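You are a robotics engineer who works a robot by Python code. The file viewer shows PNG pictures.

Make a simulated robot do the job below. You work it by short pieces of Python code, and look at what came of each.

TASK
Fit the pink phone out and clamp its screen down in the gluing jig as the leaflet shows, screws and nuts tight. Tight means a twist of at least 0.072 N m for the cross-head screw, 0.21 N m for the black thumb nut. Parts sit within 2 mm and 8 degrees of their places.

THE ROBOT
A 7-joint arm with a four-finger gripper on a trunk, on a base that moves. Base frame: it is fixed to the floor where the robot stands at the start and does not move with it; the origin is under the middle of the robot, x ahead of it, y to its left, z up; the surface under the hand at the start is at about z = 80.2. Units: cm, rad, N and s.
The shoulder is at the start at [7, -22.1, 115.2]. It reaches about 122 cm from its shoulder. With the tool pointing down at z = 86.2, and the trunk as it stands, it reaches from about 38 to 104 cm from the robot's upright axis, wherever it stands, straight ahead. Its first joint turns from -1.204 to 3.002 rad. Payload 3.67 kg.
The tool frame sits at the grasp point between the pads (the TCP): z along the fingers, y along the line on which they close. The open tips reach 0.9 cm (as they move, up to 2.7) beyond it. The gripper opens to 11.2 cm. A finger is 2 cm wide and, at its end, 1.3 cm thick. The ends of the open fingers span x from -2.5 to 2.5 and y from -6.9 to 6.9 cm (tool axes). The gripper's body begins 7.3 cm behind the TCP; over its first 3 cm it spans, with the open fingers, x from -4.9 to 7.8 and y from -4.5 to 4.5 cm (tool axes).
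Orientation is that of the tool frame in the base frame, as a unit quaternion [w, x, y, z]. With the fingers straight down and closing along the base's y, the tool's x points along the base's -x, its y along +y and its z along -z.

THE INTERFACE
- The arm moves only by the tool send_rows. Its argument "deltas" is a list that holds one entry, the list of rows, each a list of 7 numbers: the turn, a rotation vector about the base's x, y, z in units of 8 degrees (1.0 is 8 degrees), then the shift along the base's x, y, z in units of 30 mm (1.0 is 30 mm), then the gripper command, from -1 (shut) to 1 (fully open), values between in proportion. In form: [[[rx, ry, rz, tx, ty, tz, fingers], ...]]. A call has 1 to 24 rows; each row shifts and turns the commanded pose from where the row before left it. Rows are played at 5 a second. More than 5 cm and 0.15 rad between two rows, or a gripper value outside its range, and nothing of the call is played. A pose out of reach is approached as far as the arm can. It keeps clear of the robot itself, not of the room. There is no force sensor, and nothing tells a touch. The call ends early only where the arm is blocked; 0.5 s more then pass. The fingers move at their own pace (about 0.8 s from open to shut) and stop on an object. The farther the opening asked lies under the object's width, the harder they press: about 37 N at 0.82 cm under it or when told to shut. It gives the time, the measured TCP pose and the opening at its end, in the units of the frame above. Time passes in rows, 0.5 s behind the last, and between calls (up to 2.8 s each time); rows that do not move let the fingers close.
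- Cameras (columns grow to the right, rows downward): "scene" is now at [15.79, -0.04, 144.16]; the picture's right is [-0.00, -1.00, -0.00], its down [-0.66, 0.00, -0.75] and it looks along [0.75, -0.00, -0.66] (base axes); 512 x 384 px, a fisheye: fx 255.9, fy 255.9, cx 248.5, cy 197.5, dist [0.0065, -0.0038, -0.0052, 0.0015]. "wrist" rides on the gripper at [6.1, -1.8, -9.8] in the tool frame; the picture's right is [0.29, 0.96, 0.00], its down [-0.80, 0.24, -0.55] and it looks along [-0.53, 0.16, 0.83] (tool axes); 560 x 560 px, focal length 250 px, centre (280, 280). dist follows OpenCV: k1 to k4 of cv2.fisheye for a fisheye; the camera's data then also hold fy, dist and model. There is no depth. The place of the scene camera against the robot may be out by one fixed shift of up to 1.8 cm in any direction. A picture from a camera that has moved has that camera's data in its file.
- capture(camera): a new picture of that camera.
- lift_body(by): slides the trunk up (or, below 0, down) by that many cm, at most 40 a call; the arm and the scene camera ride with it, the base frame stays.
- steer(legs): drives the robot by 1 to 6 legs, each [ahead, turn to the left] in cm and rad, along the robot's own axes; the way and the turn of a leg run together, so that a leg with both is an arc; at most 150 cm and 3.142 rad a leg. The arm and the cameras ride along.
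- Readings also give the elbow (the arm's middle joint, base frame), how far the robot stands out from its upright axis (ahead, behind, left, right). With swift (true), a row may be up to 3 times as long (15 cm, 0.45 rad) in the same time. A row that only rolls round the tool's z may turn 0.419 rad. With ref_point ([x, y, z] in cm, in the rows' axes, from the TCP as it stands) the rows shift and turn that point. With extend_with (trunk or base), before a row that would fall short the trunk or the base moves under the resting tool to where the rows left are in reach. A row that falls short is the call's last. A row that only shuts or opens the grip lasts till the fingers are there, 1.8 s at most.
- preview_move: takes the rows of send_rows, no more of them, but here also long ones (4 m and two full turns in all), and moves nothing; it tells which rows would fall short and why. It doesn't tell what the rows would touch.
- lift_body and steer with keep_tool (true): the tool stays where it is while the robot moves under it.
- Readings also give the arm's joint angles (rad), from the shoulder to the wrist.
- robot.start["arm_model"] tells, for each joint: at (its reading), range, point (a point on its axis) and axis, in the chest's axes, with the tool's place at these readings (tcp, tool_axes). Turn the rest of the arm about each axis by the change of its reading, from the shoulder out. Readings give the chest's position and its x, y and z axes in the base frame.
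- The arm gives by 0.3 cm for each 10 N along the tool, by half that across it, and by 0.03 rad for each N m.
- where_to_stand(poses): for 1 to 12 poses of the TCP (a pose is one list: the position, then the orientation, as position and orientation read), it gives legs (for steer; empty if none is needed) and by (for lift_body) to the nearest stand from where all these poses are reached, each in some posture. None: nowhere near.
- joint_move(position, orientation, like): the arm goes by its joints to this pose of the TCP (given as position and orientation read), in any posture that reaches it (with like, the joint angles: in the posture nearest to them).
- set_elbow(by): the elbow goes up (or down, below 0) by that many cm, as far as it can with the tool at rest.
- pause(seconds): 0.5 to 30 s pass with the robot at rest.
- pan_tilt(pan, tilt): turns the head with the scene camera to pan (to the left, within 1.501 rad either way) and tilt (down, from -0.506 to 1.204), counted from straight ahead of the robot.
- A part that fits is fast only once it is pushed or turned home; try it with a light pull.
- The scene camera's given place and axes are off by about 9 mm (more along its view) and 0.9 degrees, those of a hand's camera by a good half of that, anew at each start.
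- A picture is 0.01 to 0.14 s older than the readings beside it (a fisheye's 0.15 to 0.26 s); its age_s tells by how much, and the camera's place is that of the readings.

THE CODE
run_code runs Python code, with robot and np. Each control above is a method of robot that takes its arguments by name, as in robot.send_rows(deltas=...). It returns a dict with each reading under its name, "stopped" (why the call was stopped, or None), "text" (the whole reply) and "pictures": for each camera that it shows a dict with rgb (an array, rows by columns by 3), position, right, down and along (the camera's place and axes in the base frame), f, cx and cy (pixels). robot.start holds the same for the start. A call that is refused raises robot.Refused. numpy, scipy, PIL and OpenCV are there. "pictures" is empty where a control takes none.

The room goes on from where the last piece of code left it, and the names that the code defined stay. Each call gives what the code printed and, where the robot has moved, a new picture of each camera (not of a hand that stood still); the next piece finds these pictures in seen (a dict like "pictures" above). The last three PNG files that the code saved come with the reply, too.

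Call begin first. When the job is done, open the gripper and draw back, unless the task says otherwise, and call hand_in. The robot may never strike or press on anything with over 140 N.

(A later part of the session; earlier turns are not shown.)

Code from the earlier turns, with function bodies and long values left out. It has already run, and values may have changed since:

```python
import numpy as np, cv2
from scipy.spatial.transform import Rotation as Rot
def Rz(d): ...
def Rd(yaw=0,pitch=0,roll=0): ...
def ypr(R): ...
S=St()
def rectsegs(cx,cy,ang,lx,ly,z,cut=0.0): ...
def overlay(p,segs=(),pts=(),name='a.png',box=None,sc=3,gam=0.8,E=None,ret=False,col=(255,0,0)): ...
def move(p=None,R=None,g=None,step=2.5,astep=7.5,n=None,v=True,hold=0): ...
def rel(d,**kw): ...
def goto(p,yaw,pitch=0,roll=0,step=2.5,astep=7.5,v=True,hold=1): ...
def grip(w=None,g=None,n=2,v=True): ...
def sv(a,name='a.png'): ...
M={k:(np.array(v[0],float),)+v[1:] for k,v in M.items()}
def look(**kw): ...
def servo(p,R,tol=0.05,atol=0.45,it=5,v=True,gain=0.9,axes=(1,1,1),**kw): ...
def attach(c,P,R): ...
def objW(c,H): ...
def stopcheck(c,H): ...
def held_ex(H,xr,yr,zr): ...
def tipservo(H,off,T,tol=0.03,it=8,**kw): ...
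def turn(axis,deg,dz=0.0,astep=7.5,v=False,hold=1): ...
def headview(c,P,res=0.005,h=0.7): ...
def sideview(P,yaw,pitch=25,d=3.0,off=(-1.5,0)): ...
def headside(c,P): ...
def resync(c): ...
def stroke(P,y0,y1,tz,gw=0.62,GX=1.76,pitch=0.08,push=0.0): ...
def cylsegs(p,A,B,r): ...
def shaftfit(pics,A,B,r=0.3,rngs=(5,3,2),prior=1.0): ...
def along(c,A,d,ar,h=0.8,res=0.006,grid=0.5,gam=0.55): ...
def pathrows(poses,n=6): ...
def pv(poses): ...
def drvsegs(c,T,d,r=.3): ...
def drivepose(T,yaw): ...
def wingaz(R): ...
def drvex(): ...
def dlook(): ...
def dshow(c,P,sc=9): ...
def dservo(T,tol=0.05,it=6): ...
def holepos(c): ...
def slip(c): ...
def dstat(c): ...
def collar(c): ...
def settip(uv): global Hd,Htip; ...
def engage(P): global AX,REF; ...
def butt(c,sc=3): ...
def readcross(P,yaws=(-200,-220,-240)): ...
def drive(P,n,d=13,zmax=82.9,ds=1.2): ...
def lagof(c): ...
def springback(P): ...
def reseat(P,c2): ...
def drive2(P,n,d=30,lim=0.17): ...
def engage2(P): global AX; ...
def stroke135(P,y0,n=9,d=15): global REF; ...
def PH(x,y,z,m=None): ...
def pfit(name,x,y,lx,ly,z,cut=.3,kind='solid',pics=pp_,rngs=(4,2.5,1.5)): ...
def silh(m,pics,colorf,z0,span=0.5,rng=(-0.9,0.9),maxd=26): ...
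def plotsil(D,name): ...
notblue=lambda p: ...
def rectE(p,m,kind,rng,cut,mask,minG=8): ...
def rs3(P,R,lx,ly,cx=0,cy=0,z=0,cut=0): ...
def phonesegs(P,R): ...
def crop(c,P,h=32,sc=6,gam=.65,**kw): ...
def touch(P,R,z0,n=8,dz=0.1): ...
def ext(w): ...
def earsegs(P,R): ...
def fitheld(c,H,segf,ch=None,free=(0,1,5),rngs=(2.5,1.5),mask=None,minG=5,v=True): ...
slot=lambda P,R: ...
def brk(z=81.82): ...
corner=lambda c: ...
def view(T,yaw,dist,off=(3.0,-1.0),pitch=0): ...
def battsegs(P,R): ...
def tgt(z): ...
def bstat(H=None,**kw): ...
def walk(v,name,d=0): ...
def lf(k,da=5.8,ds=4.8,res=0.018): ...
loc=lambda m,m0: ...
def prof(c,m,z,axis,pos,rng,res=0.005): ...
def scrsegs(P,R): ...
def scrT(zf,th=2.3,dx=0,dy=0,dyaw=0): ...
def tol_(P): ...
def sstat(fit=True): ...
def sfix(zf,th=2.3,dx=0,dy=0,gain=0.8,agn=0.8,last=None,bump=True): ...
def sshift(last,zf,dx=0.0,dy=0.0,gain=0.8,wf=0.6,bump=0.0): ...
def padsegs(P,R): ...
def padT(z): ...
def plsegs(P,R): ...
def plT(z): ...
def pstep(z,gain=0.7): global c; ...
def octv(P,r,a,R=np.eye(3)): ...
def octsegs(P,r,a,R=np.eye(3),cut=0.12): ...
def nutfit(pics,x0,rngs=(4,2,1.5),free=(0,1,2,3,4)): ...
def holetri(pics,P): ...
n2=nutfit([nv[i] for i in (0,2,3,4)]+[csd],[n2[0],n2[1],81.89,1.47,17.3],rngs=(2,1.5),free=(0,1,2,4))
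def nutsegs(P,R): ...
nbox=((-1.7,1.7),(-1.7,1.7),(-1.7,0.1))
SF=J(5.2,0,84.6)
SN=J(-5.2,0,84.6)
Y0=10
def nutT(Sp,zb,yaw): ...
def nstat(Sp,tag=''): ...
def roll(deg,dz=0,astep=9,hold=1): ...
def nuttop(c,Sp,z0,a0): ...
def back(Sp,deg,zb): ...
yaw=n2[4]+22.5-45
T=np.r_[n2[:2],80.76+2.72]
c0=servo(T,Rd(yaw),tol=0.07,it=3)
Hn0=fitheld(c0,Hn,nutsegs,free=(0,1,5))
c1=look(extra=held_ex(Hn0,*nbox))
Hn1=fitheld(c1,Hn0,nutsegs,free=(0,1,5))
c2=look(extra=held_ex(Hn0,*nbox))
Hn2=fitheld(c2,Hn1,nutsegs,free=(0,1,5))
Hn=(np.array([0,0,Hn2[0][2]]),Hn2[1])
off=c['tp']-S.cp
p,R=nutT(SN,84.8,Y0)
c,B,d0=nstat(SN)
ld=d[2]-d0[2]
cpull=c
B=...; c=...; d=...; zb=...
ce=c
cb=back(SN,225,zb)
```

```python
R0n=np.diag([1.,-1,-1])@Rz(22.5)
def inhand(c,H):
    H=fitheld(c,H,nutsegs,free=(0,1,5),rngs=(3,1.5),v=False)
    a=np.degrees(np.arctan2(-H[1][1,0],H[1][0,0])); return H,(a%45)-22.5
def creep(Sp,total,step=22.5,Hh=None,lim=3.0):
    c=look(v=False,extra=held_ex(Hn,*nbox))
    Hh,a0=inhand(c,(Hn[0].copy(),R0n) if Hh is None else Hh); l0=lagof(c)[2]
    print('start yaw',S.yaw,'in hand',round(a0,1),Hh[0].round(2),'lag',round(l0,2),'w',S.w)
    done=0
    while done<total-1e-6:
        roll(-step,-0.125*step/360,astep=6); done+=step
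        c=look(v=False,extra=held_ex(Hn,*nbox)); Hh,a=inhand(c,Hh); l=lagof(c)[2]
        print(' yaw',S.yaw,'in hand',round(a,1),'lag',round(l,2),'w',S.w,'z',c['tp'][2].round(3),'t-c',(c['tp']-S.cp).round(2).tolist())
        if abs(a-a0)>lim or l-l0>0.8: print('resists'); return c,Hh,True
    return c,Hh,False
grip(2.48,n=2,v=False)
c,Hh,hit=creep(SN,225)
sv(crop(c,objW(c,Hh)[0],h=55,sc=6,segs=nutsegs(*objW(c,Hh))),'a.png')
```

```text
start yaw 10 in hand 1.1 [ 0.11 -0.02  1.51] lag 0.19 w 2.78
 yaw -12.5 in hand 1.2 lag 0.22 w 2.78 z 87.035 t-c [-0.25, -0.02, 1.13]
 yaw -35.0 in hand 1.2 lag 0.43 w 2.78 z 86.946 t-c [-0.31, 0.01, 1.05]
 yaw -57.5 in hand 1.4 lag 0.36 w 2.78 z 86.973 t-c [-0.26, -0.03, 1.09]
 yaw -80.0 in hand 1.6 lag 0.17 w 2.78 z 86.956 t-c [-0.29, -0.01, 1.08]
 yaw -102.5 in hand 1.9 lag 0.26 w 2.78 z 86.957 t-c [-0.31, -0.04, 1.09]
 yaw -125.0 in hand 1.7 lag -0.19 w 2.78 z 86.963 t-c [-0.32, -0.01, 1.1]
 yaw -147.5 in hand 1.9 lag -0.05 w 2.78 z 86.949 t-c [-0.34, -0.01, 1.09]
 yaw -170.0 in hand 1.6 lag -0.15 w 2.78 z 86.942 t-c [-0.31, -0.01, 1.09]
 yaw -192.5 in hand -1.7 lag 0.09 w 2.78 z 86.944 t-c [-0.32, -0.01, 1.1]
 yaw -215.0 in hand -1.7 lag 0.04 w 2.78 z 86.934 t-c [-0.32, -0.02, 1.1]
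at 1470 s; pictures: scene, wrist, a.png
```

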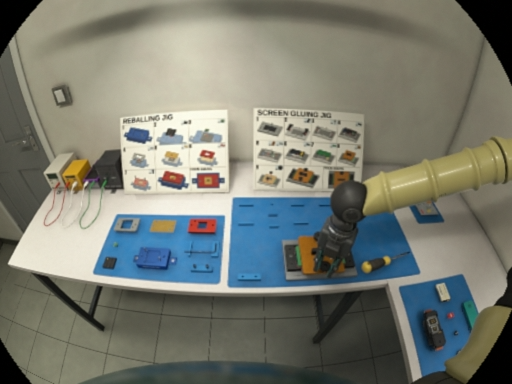

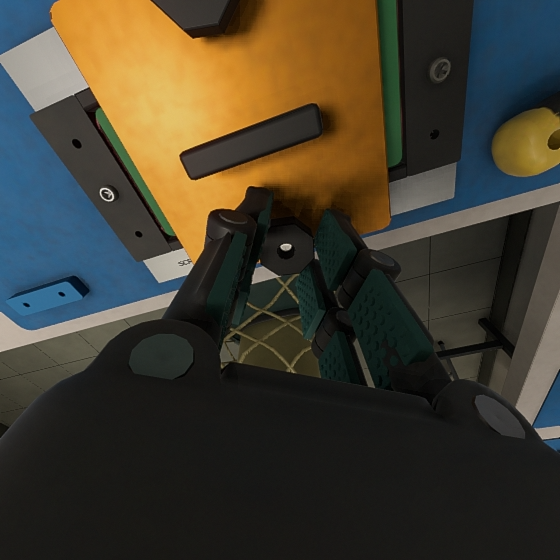

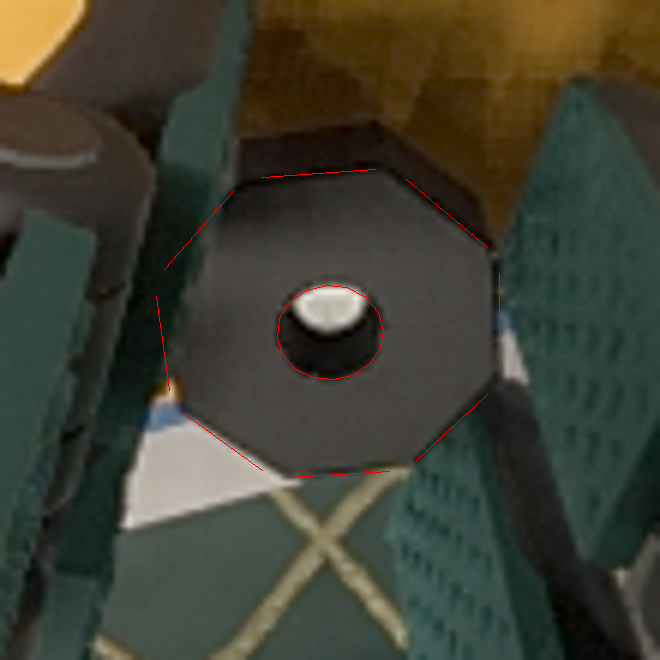

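```python
cb=back(SN,225,83.60)
grip(2.48,n=2,v=False)
c,Hh,hit=creep(SN,225,lim=4.5)
sv(crop(c,objW(c,Hh)[0],h=55,sc=6,segs=nutsegs(*objW(c,Hh))),'a.png')
```

```text
free: nut top 85.253 rel angle -0.3 t-c [-0.27 -0.02  1.12] lag [ 0.3   0.13 -0.17] [ 2.232  0.901  0.642  2.395  1.583  1.028 -2.007]
start yaw 10.0 in hand 1.0 [0.07 0.01 1.51] lag -0.16 w 2.84
 yaw -12.5 in hand 1.5 lag 0.08 w 2.78 z 86.84 t-c [-0.25, -0.06, 1.15]
 yaw -35.0 in hand 1.6 lag -0.32 w 2.78 z 86.83 t-c [-0.28, -0.04, 1.15]
 yaw -57.5 in hand 2.3 lag -0.35 w 2.78 z 86.774 t-c [-0.27, -0.03, 1.1]
 yaw -80.0 in hand 2.8 lag -0.02 w 2.78 z 86.816 t-c [-0.27, -0.01, 1.15]
 yaw -102.5 in hand 3.0 lag 0.16 w 2.78 z 86.784 t-c [-0.29, -0.03, 1.13]
 yaw -125.0 in hand 2.6 lag -0.07 w 2.78 z 86.782 t-c [-0.29, -0.02, 1.14]
 yaw -147.5 in hand 2.7 lag -0.15 w 2.78 z 86.774 t-c [-0.29, -0.02, 1.14]
 yaw -170.0 in hand 1.8 lag 0.22 w 2.78 z 86.759 t-c [-0.3, -0.02, 1.13]
 yaw -192.5 in hand 1.9 lag -0.13 w 2.78 z 86.758 t-c [-0.29, -0.02, 1.13]
 yaw -215.0 in hand 2.7 lag -0.17 w 2.78 z 86.749 t-c [-0.29, -0.02, 1.13]
at 1488 s; pictures: scene, wrist, a.png
```

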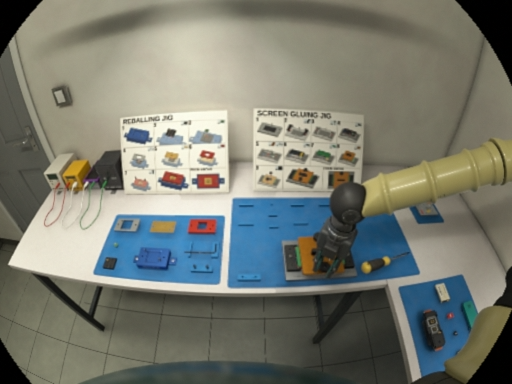

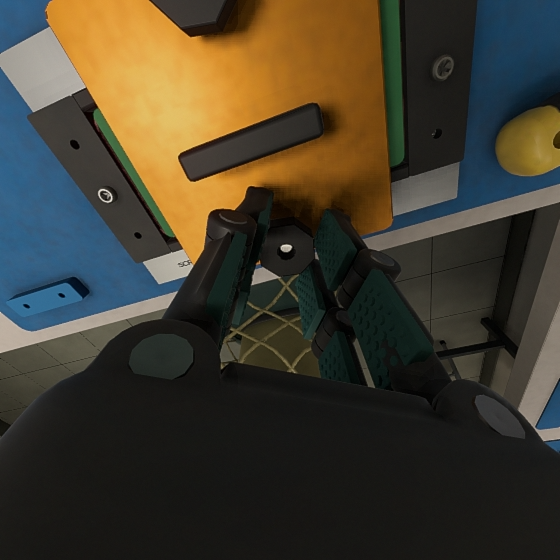

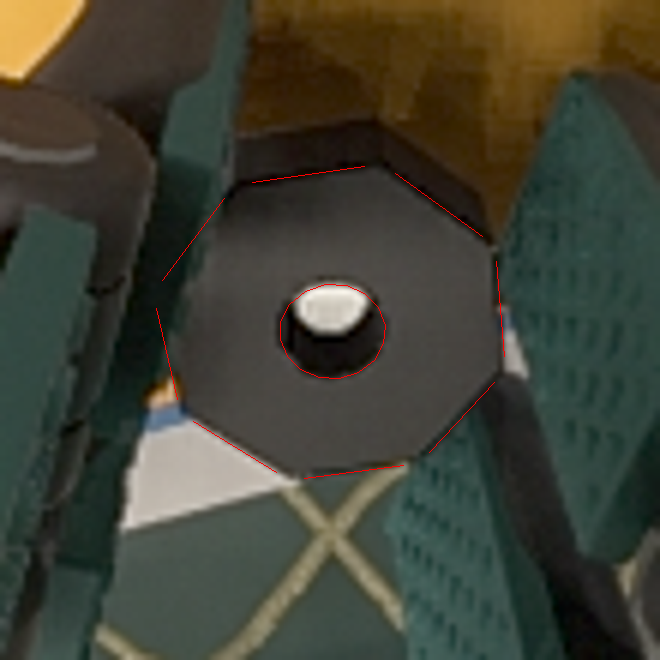

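```python
def hop(Sp,yaw,zb):
    grip(3.9,n=2,v=False)
    c=look(v=False,extra=held_ex(Hn,*nbox)); off=c['tp']-S.cp
    rel([0,0,2.6],step=1.3,v=False)
    p,R=nutT(Sp,zb,yaw)
    goto(p-off+[0,0,2.6],yaw,v=False,astep=8,hold=1)
    c=servo(p+[0,0,1.6],R,tol=0.12,atol=0.9,it=2,v=False) if 0 else look(v=False)
    off=c['tp']-S.cp
    zt,a=nuttop(c,Sp,zb+1.7,yaw+22.5); print('above: top',round(zt,2),'rel angle',round(a-ypr(c['tR'])[0]-22.5,1))
    move(p-off+[0,0,1.4],n=1,hold=1,v=False)
    c=look(v=False); off=c['tp']-S.cp; assert np.linalg.norm((c['tp']-p)[:2])<0.25
    move(p-off,step=0.7,hold=1,v=False)
    c=servo(p,R,tol=0.08,atol=0.9,it=3,v=False,extra=held_ex(Hn,*nbox))
    zt,a=nuttop(c,Sp,zb+1.7,yaw+22.5); print('at nut: top',round(zt,3),'rel angle',round(a-ypr(c['tR'])[0]-22.5,1),'lag',lagof(c).round(2),S.q)
    return c
cb=hop(SF,10,83.62)
grip(2.48,n=2,v=False)
c,Hh,hit=creep(SF,270,lim=4.5)
sv(np.hstack([crop(cb,SF+[0,0,0.7],h=55,sc=6),crop(c,objW(c,Hh)[0],h=55,sc=6,segs=nutsegs(*objW(c,Hh)))]),'a.png')
```

```text
above: top 85.36 rel angle 1.4
at nut: top 85.331 rel angle 1.5 lag [ 0.19  0.14 -0.23] [ 2.075  0.88   0.817  2.159  1.658  1.108 -2.171]
start yaw 10 in hand 1.0 [0.04 0.01 1.51] lag -0.23 w 2.8
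 yaw -12.5 in hand 1.5 lag -0.16 w 2.8 z 86.854 t-c [-0.26, 0.12, 1.31]
 yaw -35.0 in hand 2.0 lag -0.1 w 2.8 z 86.833 t-c [-0.24, 0.13, 1.3]
 yaw -57.5 in hand 2.3 lag -0.28 w 2.8 z 86.811 t-c [-0.25, 0.13, 1.29]
 yaw -80.0 in hand 2.6 lag -0.45 w 2.8 z 86.793 t-c [-0.25, 0.12, 1.28]
 yaw -102.5 in hand 2.6 lag -0.32 w 2.8 z 86.84 t-c [-0.25, 0.11, 1.33]
 yaw -125.0 in hand 2.8 lag -0.51 w 2.8 z 86.843 t-c [-0.27, 0.08, 1.34]
 yaw -147.5 in hand 2.2 lag -0.47 w 2.8 z 86.762 t-c [-0.34, 0.11, 1.27]
 yaw -170.0 in hand 1.5 lag -0.51 w 2.8 z 86.812 t-c [-0.28, 0.1, 1.33]
 yaw -192.5 in hand 1.9 lag -0.55 w 2.8 z 86.814 t-c [-0.26, 0.11, 1.34]
 yaw -215.0 in hand 2.4 lag -0.43 w 2.8 z 86.794 t-c [-0.26, 0.15, 1.32]
 yaw -237.5 in hand 2.5 lag -0.5 w 2.8 z 86.758 t-c [-0.22, 0.12, 1.3]
 yaw -260.0 in hand 2.6 lag -0.42 w 2.8 z 86.71 t-c [-0.27, 0.16, 1.26]
at 1513 s; pictures: scene, wrist, a.png
```

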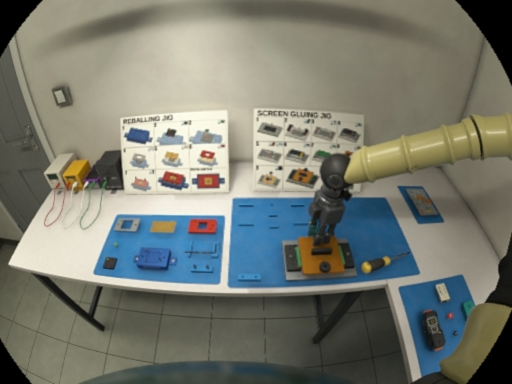

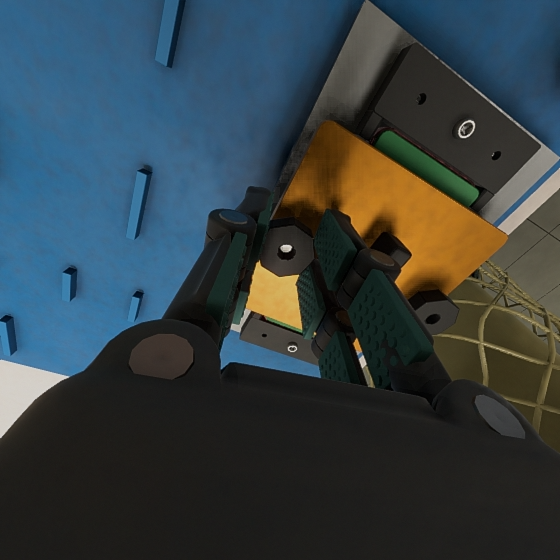

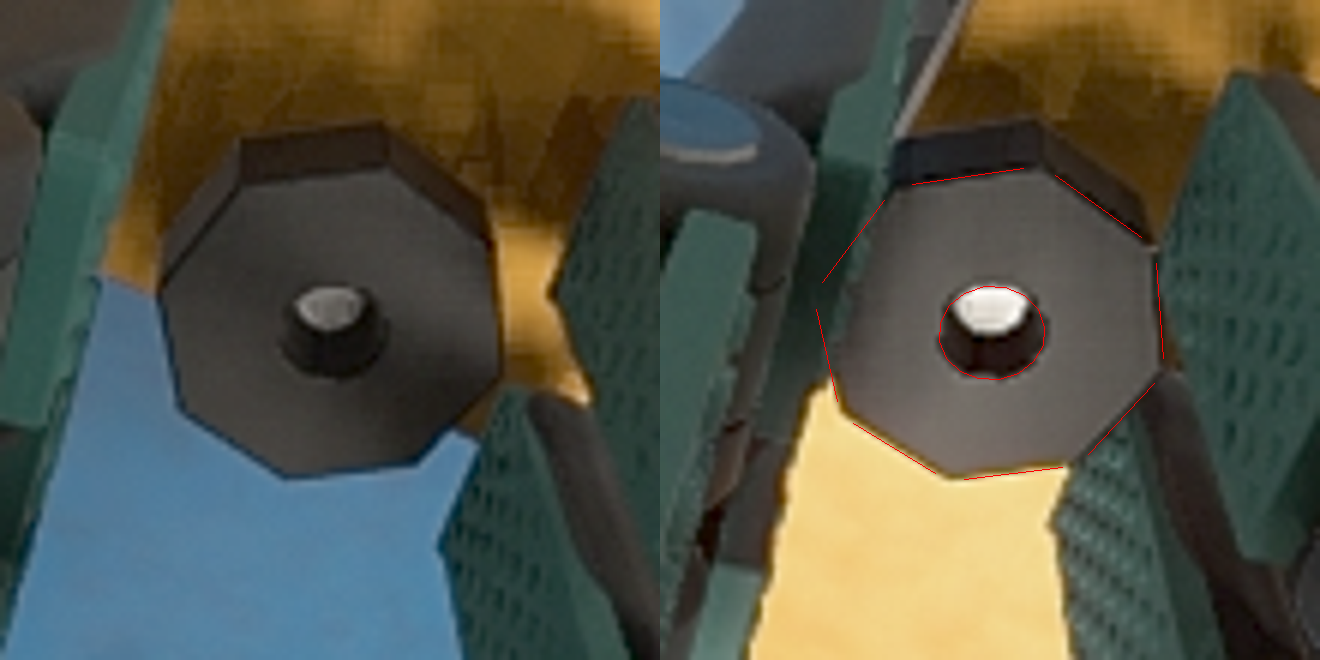

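```python
cb=back(SF,270,83.53)
grip(2.48,n=2,v=False)
c,Hh,hit=creep(SF,135,step=15,lim=4.0)
sv(np.hstack([crop(cb,SF+[0,0,0.7],h=55,sc=6),crop(c,objW(c,Hh)[0],h=55,sc=6,segs=nutsegs(*objW(c,Hh)))]),'a.png')
```

```text
free: nut top 85.259 rel angle 3.0 t-c [-0.2   0.16  1.32] lag [ 0.31  0.2  -0.61] [ 2.07   0.881  0.82   2.159  1.655  1.107 -2.162]
start yaw 10.0 in hand 2.0 [ 0.05 -0.    1.51] lag -0.65 w 2.79
 yaw -5.0 in hand 2.6 lag -0.48 w 2.79 z 86.797 t-c [-0.24, 0.15, 1.35]
 yaw -20.0 in hand 2.5 lag -0.5 w 2.79 z 86.778 t-c [-0.2, 0.14, 1.33]
 yaw -35.0 in hand 2.5 lag -0.58 w 2.79 z 86.769 t-c [-0.23, 0.12, 1.33]
 yaw -50.0 in hand 3.1 lag -0.32 w 2.79 z 86.762 t-c [-0.24, 0.12, 1.33]
 yaw -65.0 in hand 3.2 lag -0.34 w 2.79 z 86.758 t-c [-0.24, 0.1, 1.33]
 yaw -80.0 in hand 3.1 lag -0.56 w 2.79 z 86.739 t-c [-0.23, 0.09, 1.32]
 yaw -95.0 in hand 3.7 lag -0.15 w 2.79 z 86.796 t-c [-0.25, 0.08, 1.38]
 yaw -110.0 in hand 4.2 lag -0.07 w 2.79 z 86.805 t-c [-0.26, 0.1, 1.39]
 yaw -125.0 in hand 3.9 lag 0.04 w 2.79 z 86.802 t-c [-0.25, 0.11, 1.4]
at 1528 s; pictures: scene, wrist, a.png
```

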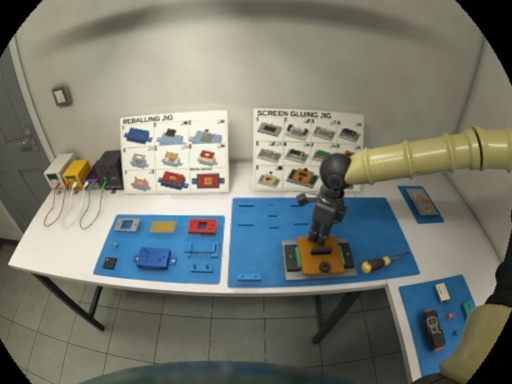

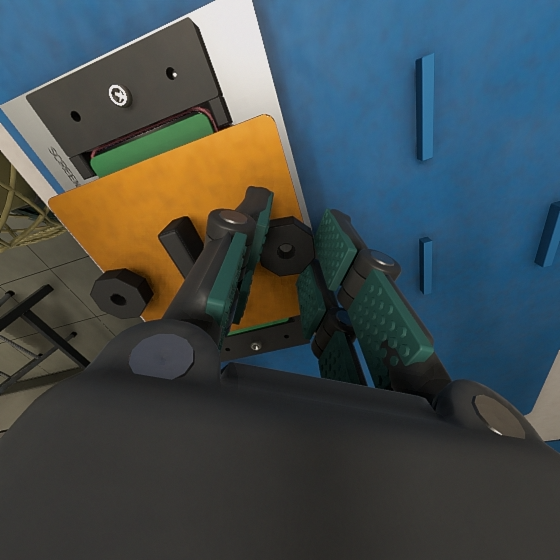

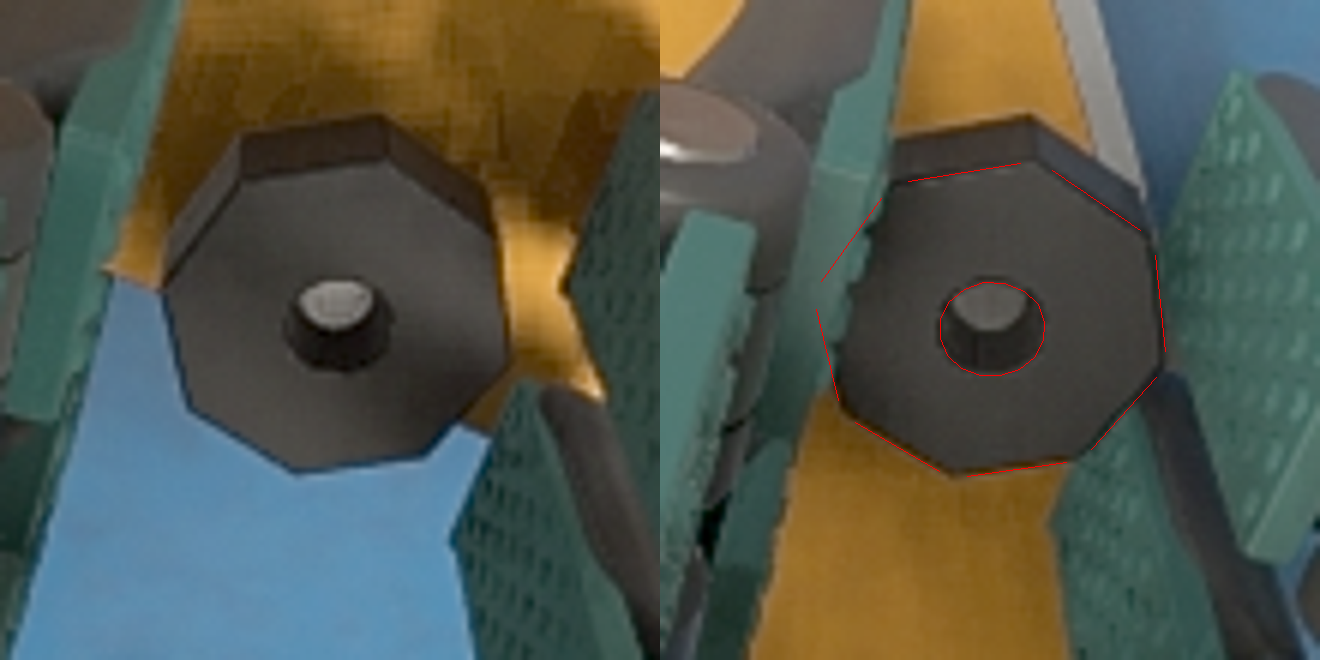

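```python
def yawof(c): return Rot.from_matrix(c['tR']@c['cR'].T).as_rotvec(degrees=True), Rot.from_matrix(c['mR']@c['cR'].T).as_rotvec(degrees=True)
def spring(Sp,tag=''):
    a=look(v=False,extra=held_ex(Hn,*nbox)); w0=S.w
    grip(3.7,n=3,v=False)
    b=look(v=False,extra=held_ex(Hn,*nbox))
    ya,yb=yawof(a),yawof(b)
    d=ya[0]-yb[0]; dm=ya[1]-yb[1]
    zt,an=nuttop(b,Sp,85.2,S.yaw+25)
    print(tag,'yaw',S.yaw,'lag held',ya[0].round(2),'free',yb[0].round(2),'spring cam',d[2].round(2),'read',dm[2].round(2),'=> Nm',(d[2]/1.72).round(2),'shift',(a['tp']-b['tp']).round(2),'w',w0,'nut top',round(zt,3),'angle',round(an,1))
    return a,b
a,b=spring(SF)
```

```text
yaw -125.0 lag held [ 0.11 -0.11  0.04] free [ 0.14  0.06 -0.53] spring cam 0.57 read 0.54 => Nm 0.33 shift [-0.07  0.02  0.04] w 2.79 nut top 85.185 angle -99.5
at 1530 s; pictures: scene, wrist
```

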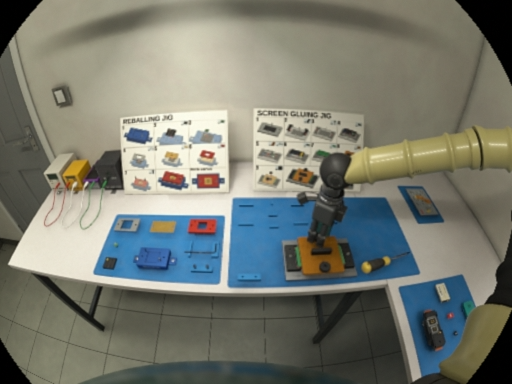

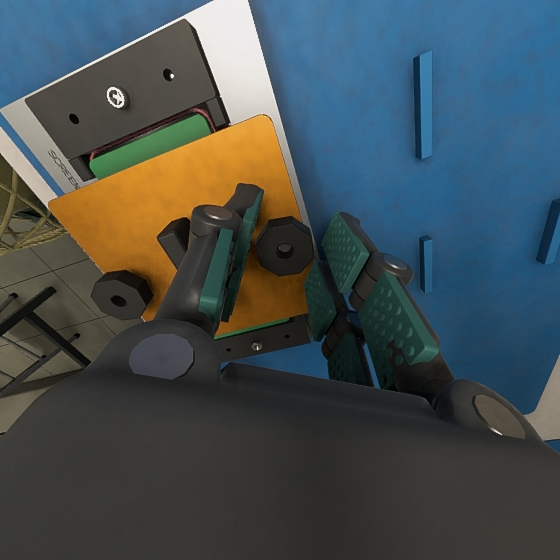

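```python
cb=hop(SN,10,83.52)
grip(2.48,n=2,v=False)
c,Hh,hit=creep(SN,135,step=15,lim=4.0)
a,b=spring(SN)
```

```text
above: top 85.26 rel angle 3.1
at nut: top 85.197 rel angle 3.1 lag [ 0.29  0.05 -0.46] [ 2.128  0.965  0.763  2.396  1.543  1.119 -1.995]
start yaw 10 in hand 2.7 [-0.01 -0.    1.51] lag -0.46 w 2.79
 yaw -5 in hand 3.7 lag -0.28 w 2.79 z 86.821 t-c [-0.35, 0.08, 1.56]
 yaw -20 in hand 3.6 lag -0.25 w 2.79 z 86.819 t-c [-0.32, 0.09, 1.57]
 yaw -35 in hand 2.9 lag -0.22 w 2.79 z 86.801 t-c [-0.34, 0.08, 1.55]
 yaw -50 in hand 3.2 lag -0.4 w 2.79 z 86.818 t-c [-0.34, 0.08, 1.58]
 yaw -65 in hand 4.3 lag -0.21 w 2.79 z 86.812 t-c [-0.35, 0.08, 1.57]
 yaw -80 in hand 5.2 lag -0.27 w 2.79 z 86.76 t-c [-0.28, 0.1, 1.53]
 yaw -95 in hand 5.2 lag -0.22 w 2.79 z 86.762 t-c [-0.27, 0.09, 1.53]
 yaw -110 in hand 6.1 lag -0.21 w 2.79 z 86.757 t-c [-0.28, 0.07, 1.54]
 yaw -125 in hand 6.1 lag -0.11 w 2.79 z 86.765 t-c [-0.28, 0.02, 1.55]
 yaw -125 lag held [ 0.03 -0.19 -0.11] free [ 0.14 -0.14 -0.7 ] spring cam 0.59 read 0.64 => Nm 0.35 shift [-0.04 -0.15  0.06] w 2.79 nut top 85.12 angle -97.4
at 1548 s; pictures: scene, wrist
```

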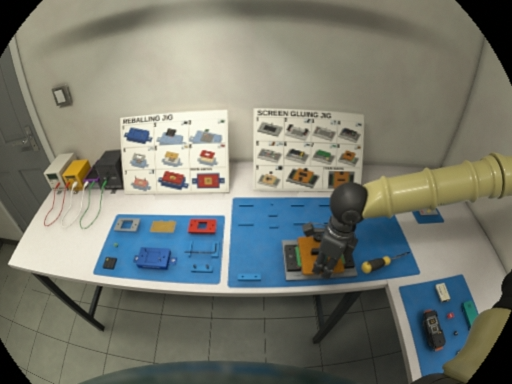

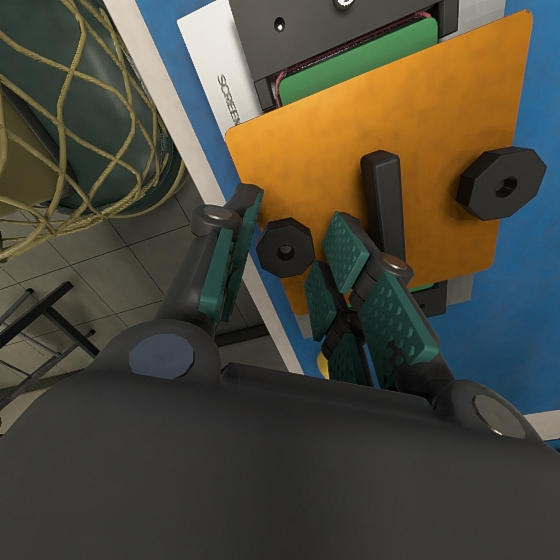

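```python
ctl=[]
for k in range(4):
    roll(+8,0,astep=8,hold=0); roll(-8,0,astep=4)
    a=look(v=False,extra=held_ex(Hn,*nbox)); grip(4.1 if k%2==0 else 3.7,n=3,v=False); b=look(v=False,extra=held_ex(Hn,*nbox))
    ctl.append(((yawof(a)[0]-yawof(b)[0])[2].round(2),yawof(a)[0][2].round(2)))
print('control',ctl)
roll(5,0,astep=5)
for k in range(4):
    grip(2.3,n=2,v=False)
    roll(-9,0,astep=3)
    a,b=spring(SN,k)
```

```text
control [(np.float64(0.01), np.float64(-0.64)), (np.float64(-0.04), np.float64(-0.7)), (np.float64(-0.01), np.float64(-0.3)), (np.float64(-0.01), np.float64(-0.27))]
0 yaw -129 lag held [-0.2  -0.02  0.09] free [-0.2   0.01 -0.59] spring cam 0.68 read 0.67 => Nm 0.39 shift [ 0.07 -0.03 -0.05] w 2.77 nut top 85.316 angle -105.3
1 yaw -138 lag held [-0.08 -0.03 -0.04] free [-0.12 -0.04 -0.62] spring cam 0.58 read 0.58 => Nm 0.34 shift [-0.01 -0.13  0.02] w 2.75 nut top 85.216 angle -113.2
2 yaw -147 lag held [-0.05  0.01 -0.07] free [-0.04 -0.03 -0.75] spring cam 0.67 read 0.67 => Nm 0.39 shift [-0.01  0.07 -0.  ] w 2.77 nut top 85.282 angle -118.5
3 yaw -156 lag held [-0.28 -0.04 -0.02] free [-0.1   0.03 -0.64] spring cam 0.61 read 0.6 => Nm 0.36 shift [-0.05 -0.06  0.03] w 2.81 nut top 85.277 angle -128.5
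at 1569 s; pictures: scene, wrist
```

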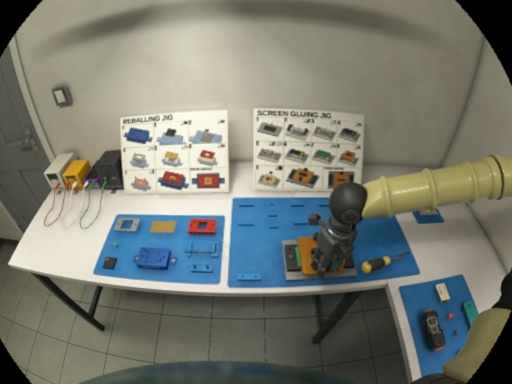

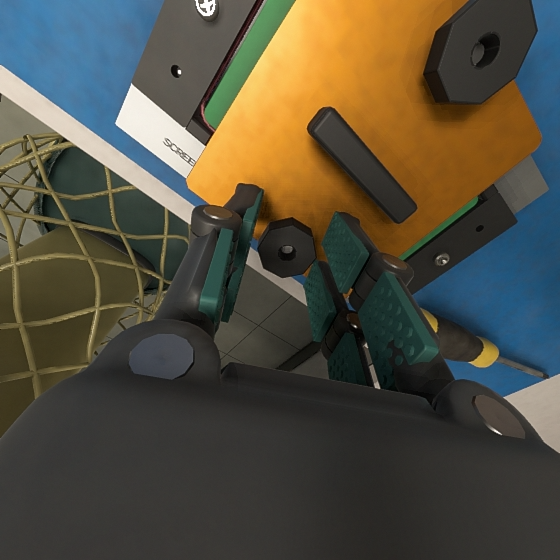

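```python
def spring2(Sp,deg,w=2.3,astep=3):
    grip(w,n=2,v=False)
    c0=look(v=False,extra=held_ex(Hn,*nbox))
    if deg: roll(-deg,0,astep=astep)
    a=look(v=False,extra=held_ex(Hn,*nbox)); qa=np.array(S.q); wa=S.w
    grip(3.7,n=3,v=False)
    b=look(v=False,extra=held_ex(Hn,*nbox)); qb=np.array(S.q)
    zt,an=nuttop(b,Sp,85.2,S.yaw+25)
    d=(yawof(a)[0]-yawof(b)[0])
    print('turn',deg,'yaw',S.yaw,'lag0',yawof(c0)[0][2].round(2),'held',yawof(a)[0][2].round(2),'free',yawof(b)[0][2].round(2),'spring',d.round(2),'dq deg',np.degrees(qa-qb).round(2),'shift',(a['tp']-b['tp']).round(2),'w',wa,'nut',round(zt,2),round(an,1))
    return a,b
roll(4,0,astep=4)
for deg in (0,0.6,1.2,2.0):
    a,b=spring2(SN,deg); 
    if deg: roll(deg,0,astep=4)
```

```text
turn 0 yaw -152 lag0 -0.58 held -0.58 free -0.51 spring [ 0.05  0.1  -0.07] dq deg [ 0.    0.    0.11 -0.11  0.11  0.11 -0.11] shift [ 0.09 -0.02  0.14] w 2.83 nut 85.19 -127.3
turn 0.6 yaw -152.6 lag0 -0.6 held -0.14 free -0.59 spring [-0.05 -0.01  0.45] dq deg [ 0.    0.    0.    0.    0.    0.06 -0.34] shift [-0.04 -0.    0.02] w 2.81 nut 85.22 -127.9
turn 1.2 yaw -153.2 lag0 -0.71 held -0.16 free -0.23 spring [0.02 0.01 0.07] dq deg [ 0.11  0.11  0.    0.    0.    0.11 -0.11] shift [-0.02 -0.08  0.1 ] w 2.8 nut 85.23 -127.5
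turn 2.0 yaw -154.0 lag0 -0.37 held -0.0 free -0.68 spring [-0.17 -0.04  0.67] dq deg [ 0.    0.06  0.   -0.11  0.11  0.06 -0.8 ] shift [ 0.05 -0.07  0.01] w 2.78 nut 85.27 -128.8
at 1580 s; pictures: scene, wrist
```

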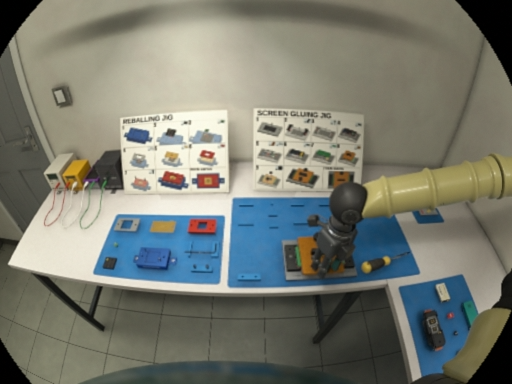

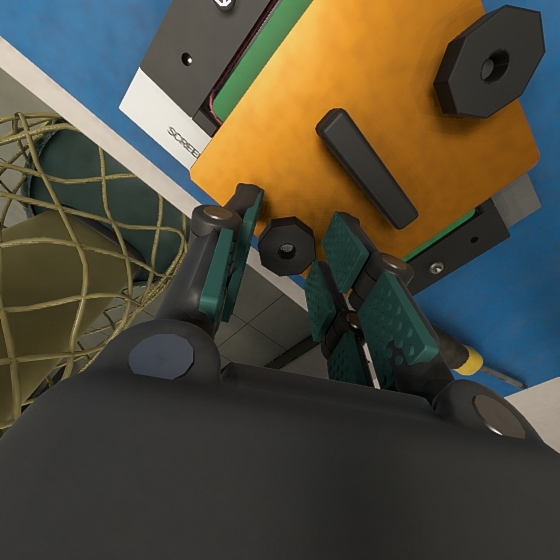

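```python
for deg in (13,12,12):
    a,b=spring2(SN,deg,w=2.2,astep=4)
    if (yawof(a)[0]-yawof(b)[0])[2]>0.9: break
```

```text
turn 13 yaw -165.0 lag0 -0.59 held 0.24 free -0.36 spring [-0.02  0.01  0.6 ] dq deg [ 0.    0.    0.    0.    0.    0.   -0.74] shift [0.08 0.   0.06] w 2.75 nut 85.27 -137.2
turn 12 yaw -177.0 lag0 -0.37 held 0.09 free -0.45 spring [-0.03 -0.01  0.54] dq deg [ 0.11  0.    0.    0.    0.    0.11 -0.69] shift [-0.05 -0.05  0.02] w 2.8 nut 85.25 -149.9
turn 12 yaw -189.0 lag0 -0.38 held 0.64 free -0.47 spring [-0.02 -0.52  1.11] dq deg [ 0.11  0.    0.    0.23 -0.52 -0.11 -0.69] shift [-0.   -0.02  0.02] w 2.83 nut 85.17 -156.3
at 1589 s; pictures: scene, wrist
```

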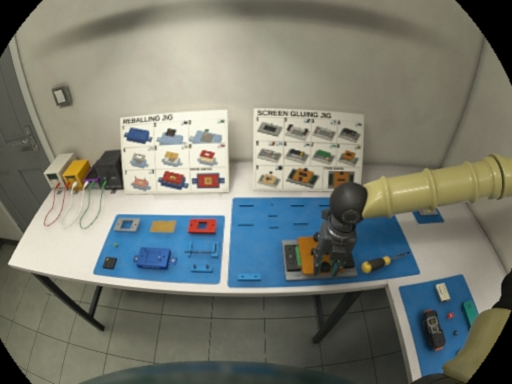

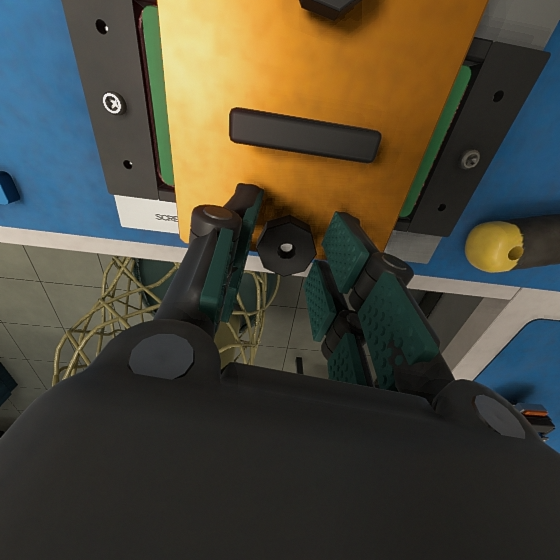

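```python
an=-156.3
cal=[]
for w in (2.72,2.64,2.55,2.45,2.3):
    tgt_=an-22.5+1.5
    roll(tgt_-S.yaw+4,0,astep=6,hold=0); roll(-4,0,astep=4)
    print('w cmd',w,end=' ')
    a,b=spring2(SN,9,w=w,astep=3); cal.append((w,a,b))
    an2=nuttop(b,SN,85.2,an)[1]; print('   nut angle',round(an2,1)); an=an2
```

```text
w cmd 2.72 turn 9 yaw -186.3 lag0 -0.76 held -0.13 free -0.7 spring [ 0.05 -0.06  0.57] dq deg [ 0.11  0.11 -0.11  0.    0.    0.   -0.46] shift [ 0.01 -0.05  0.06] w 2.84 nut 85.19 -156.1
   nut angle -156.2
w cmd 2.64 turn 9 yaw -186.20992787630476 lag0 -0.27 held -0.09 free -0.73 spring [0.08 0.02 0.64] dq deg [ 0.    0.   -0.11  0.   -0.11  0.11 -0.57] shift [ 0.01 -0.1  -0.02] w 2.84 nut 85.17 -156.5
   nut angle -156.5
w cmd 2.55 turn 9 yaw -186.49477075789105 lag0 -0.33 held -0.43 free -0.44 spring [-0.   -0.01  0.01] dq deg [ 0.11  0.11  0.    0.    0.    0.11 -0.11] shift [-0.01 -0.05  0.03] w 2.85 nut 85.19 -157.3
   nut angle -157.3
w cmd 2.45 turn 9 yaw -187.29468230942993 lag0 -0.7 held 0.04 free -0.55 spring [0.05 0.08 0.59] dq deg [ 0.   -0.11  0.11  0.    0.    0.   -0.52] shift [0.   0.03 0.04] w 2.84 nut 85.19 -157.7
   nut angle -157.6
w cmd 2.3 turn 9 yaw -187.64264538932113 lag0 -0.68 held 0.47 free -0.65 spring [-0.1  -0.07  1.12] dq deg [ 0.    0.11  0.    0.    0.    0.11 -1.09] shift [-0.03 -0.05  0.02] w 2.8 nut 85.18 -155.9
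   nut angle -156.2
at 1611 s; pictures: scene, wrist
```

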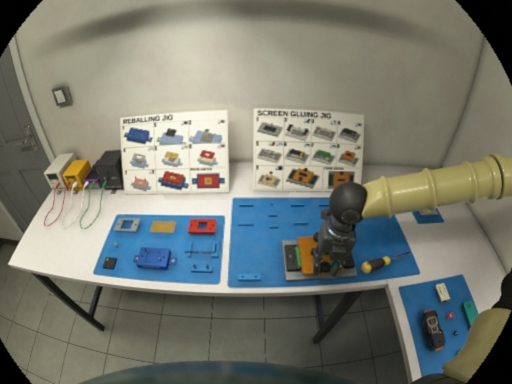

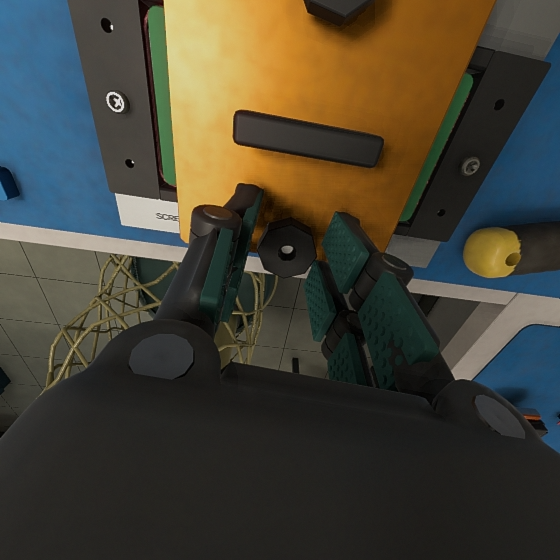

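```python
an=-99.5
y=an-22.5+1+90
cb=hop(SF,y,83.50)
an=nuttop(cb,SF,85.2,y+22.5)[1]; print(an)
for k in range(8):
    a,b=spring2(SF,14,w=2.2,astep=4)
    an2=nuttop(b,SF,85.2,S.yaw+22.5+5)[1]; sp=(yawof(a)[0]-yawof(b)[0])[2]
    print('   nut moved',round(an2-an,1),'rel',round(an2-S.yaw-22.5,1))
    mv=an2-an; an=an2
    if mv>-5 and sp>0.9: break
    roll(an-22.5+1-S.yaw,0,astep=6)
sv(crop(b,SF+[0,0,0.7],h=55,sc=6),'a.png')
```

```text
above: top 85.19 rel angle -0.7
at nut: top 85.191 rel angle 0.7 lag [ 0.2  -0.02 -0.49] [ 2.028  0.904  0.88   2.161  1.634  1.15  -1.442]
-8.335058503448622
turn 14 yaw -45.0 lag0 -0.44 held 0.22 free -0.42 spring [-0.02 -0.    0.64] dq deg [-0.11 -0.06  0.    0.   -0.11 -0.11 -0.52] shift [-0.04  0.04 -0.06] w 2.78 nut 85.2 -22.5
   nut moved -14.4 rel -0.2
turn 14 yaw -58.218804355202266 lag0 -0.64 held 0.21 free -0.45 spring [-0.01 -0.14  0.66] dq deg [ 0.    0.    0.11 -0.11  0.    0.11 -0.74] shift [0.07 0.01 0.09] w 2.78 nut 85.19 -34.6
   nut moved -11.9 rel 1.1
turn 14 yaw -70.1141561199193 lag0 -0.61 held 0.2 free -0.5 spring [-0.   -0.02  0.69] dq deg [ 0.    0.11  0.    0.    0.    0.   -0.74] shift [-0.01 -0.09 -0.03] w 2.76 nut 85.21 -47.6
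   nut moved -12.8 rel 0.2
turn 14 yaw -82.94857977708006 lag0 -0.62 held 0.19 free -0.52 spring [-0.02 -0.02  0.7 ] dq deg [ 0.    0.    0.    0.06  0.    0.11 -0.74] shift [-0.03 -0.15  0.08] w 2.77 nut 84.97 -52.5
   nut moved -16.8 rel -3.8
turn 14 yaw -99.78112757835764 lag0 -0.33 held 0.25 free -0.37 spring [-0.1   0.01  0.62] dq deg [ 0.    0.11  0.    0.   -0.06  0.   -0.69] shift [-0.05 -0.12 -0.02] w 2.78 nut 85.09 -71.0
   nut moved -7.1 rel 5.9
turn 14 yaw -106.85304382796546 lag0 -0.68 held 0.4 free -0.32 spring [ 0.04 -0.01  0.72] dq deg [ 0.    0.    0.11  0.    0.    0.11 -0.69] shift [-0.01 -0.09  0.05] w 2.8 nut 85.16 -79.8
   nut moved -7.8 rel 5.2
turn 14 yaw -114.66373789442002 lag0 -0.3 held 0.14 free -0.55 spring [0.06 0.03 0.69] dq deg [ 0.    0.    0.    0.    0.    0.11 -0.8 ] shift [ 0.06 -0.1  -0.06] w 2.81 nut 85.22 -85.9
   nut moved -6.7 rel 6.3
turn 14 yaw -121.3923551562396 lag0 -0.42 held 0.52 free -0.59 spring [ 0.02 -0.25  1.12] dq deg [ 0.    0.23  0.    0.11 -0.46 -0.11 -0.8 ] shift [ 0.05 -0.09 -0.06] w 2.82 nut 85.22 -93.1
   nut moved -7.2 rel 5.8
at 1650 s; pictures: scene, wrist, a.png
```

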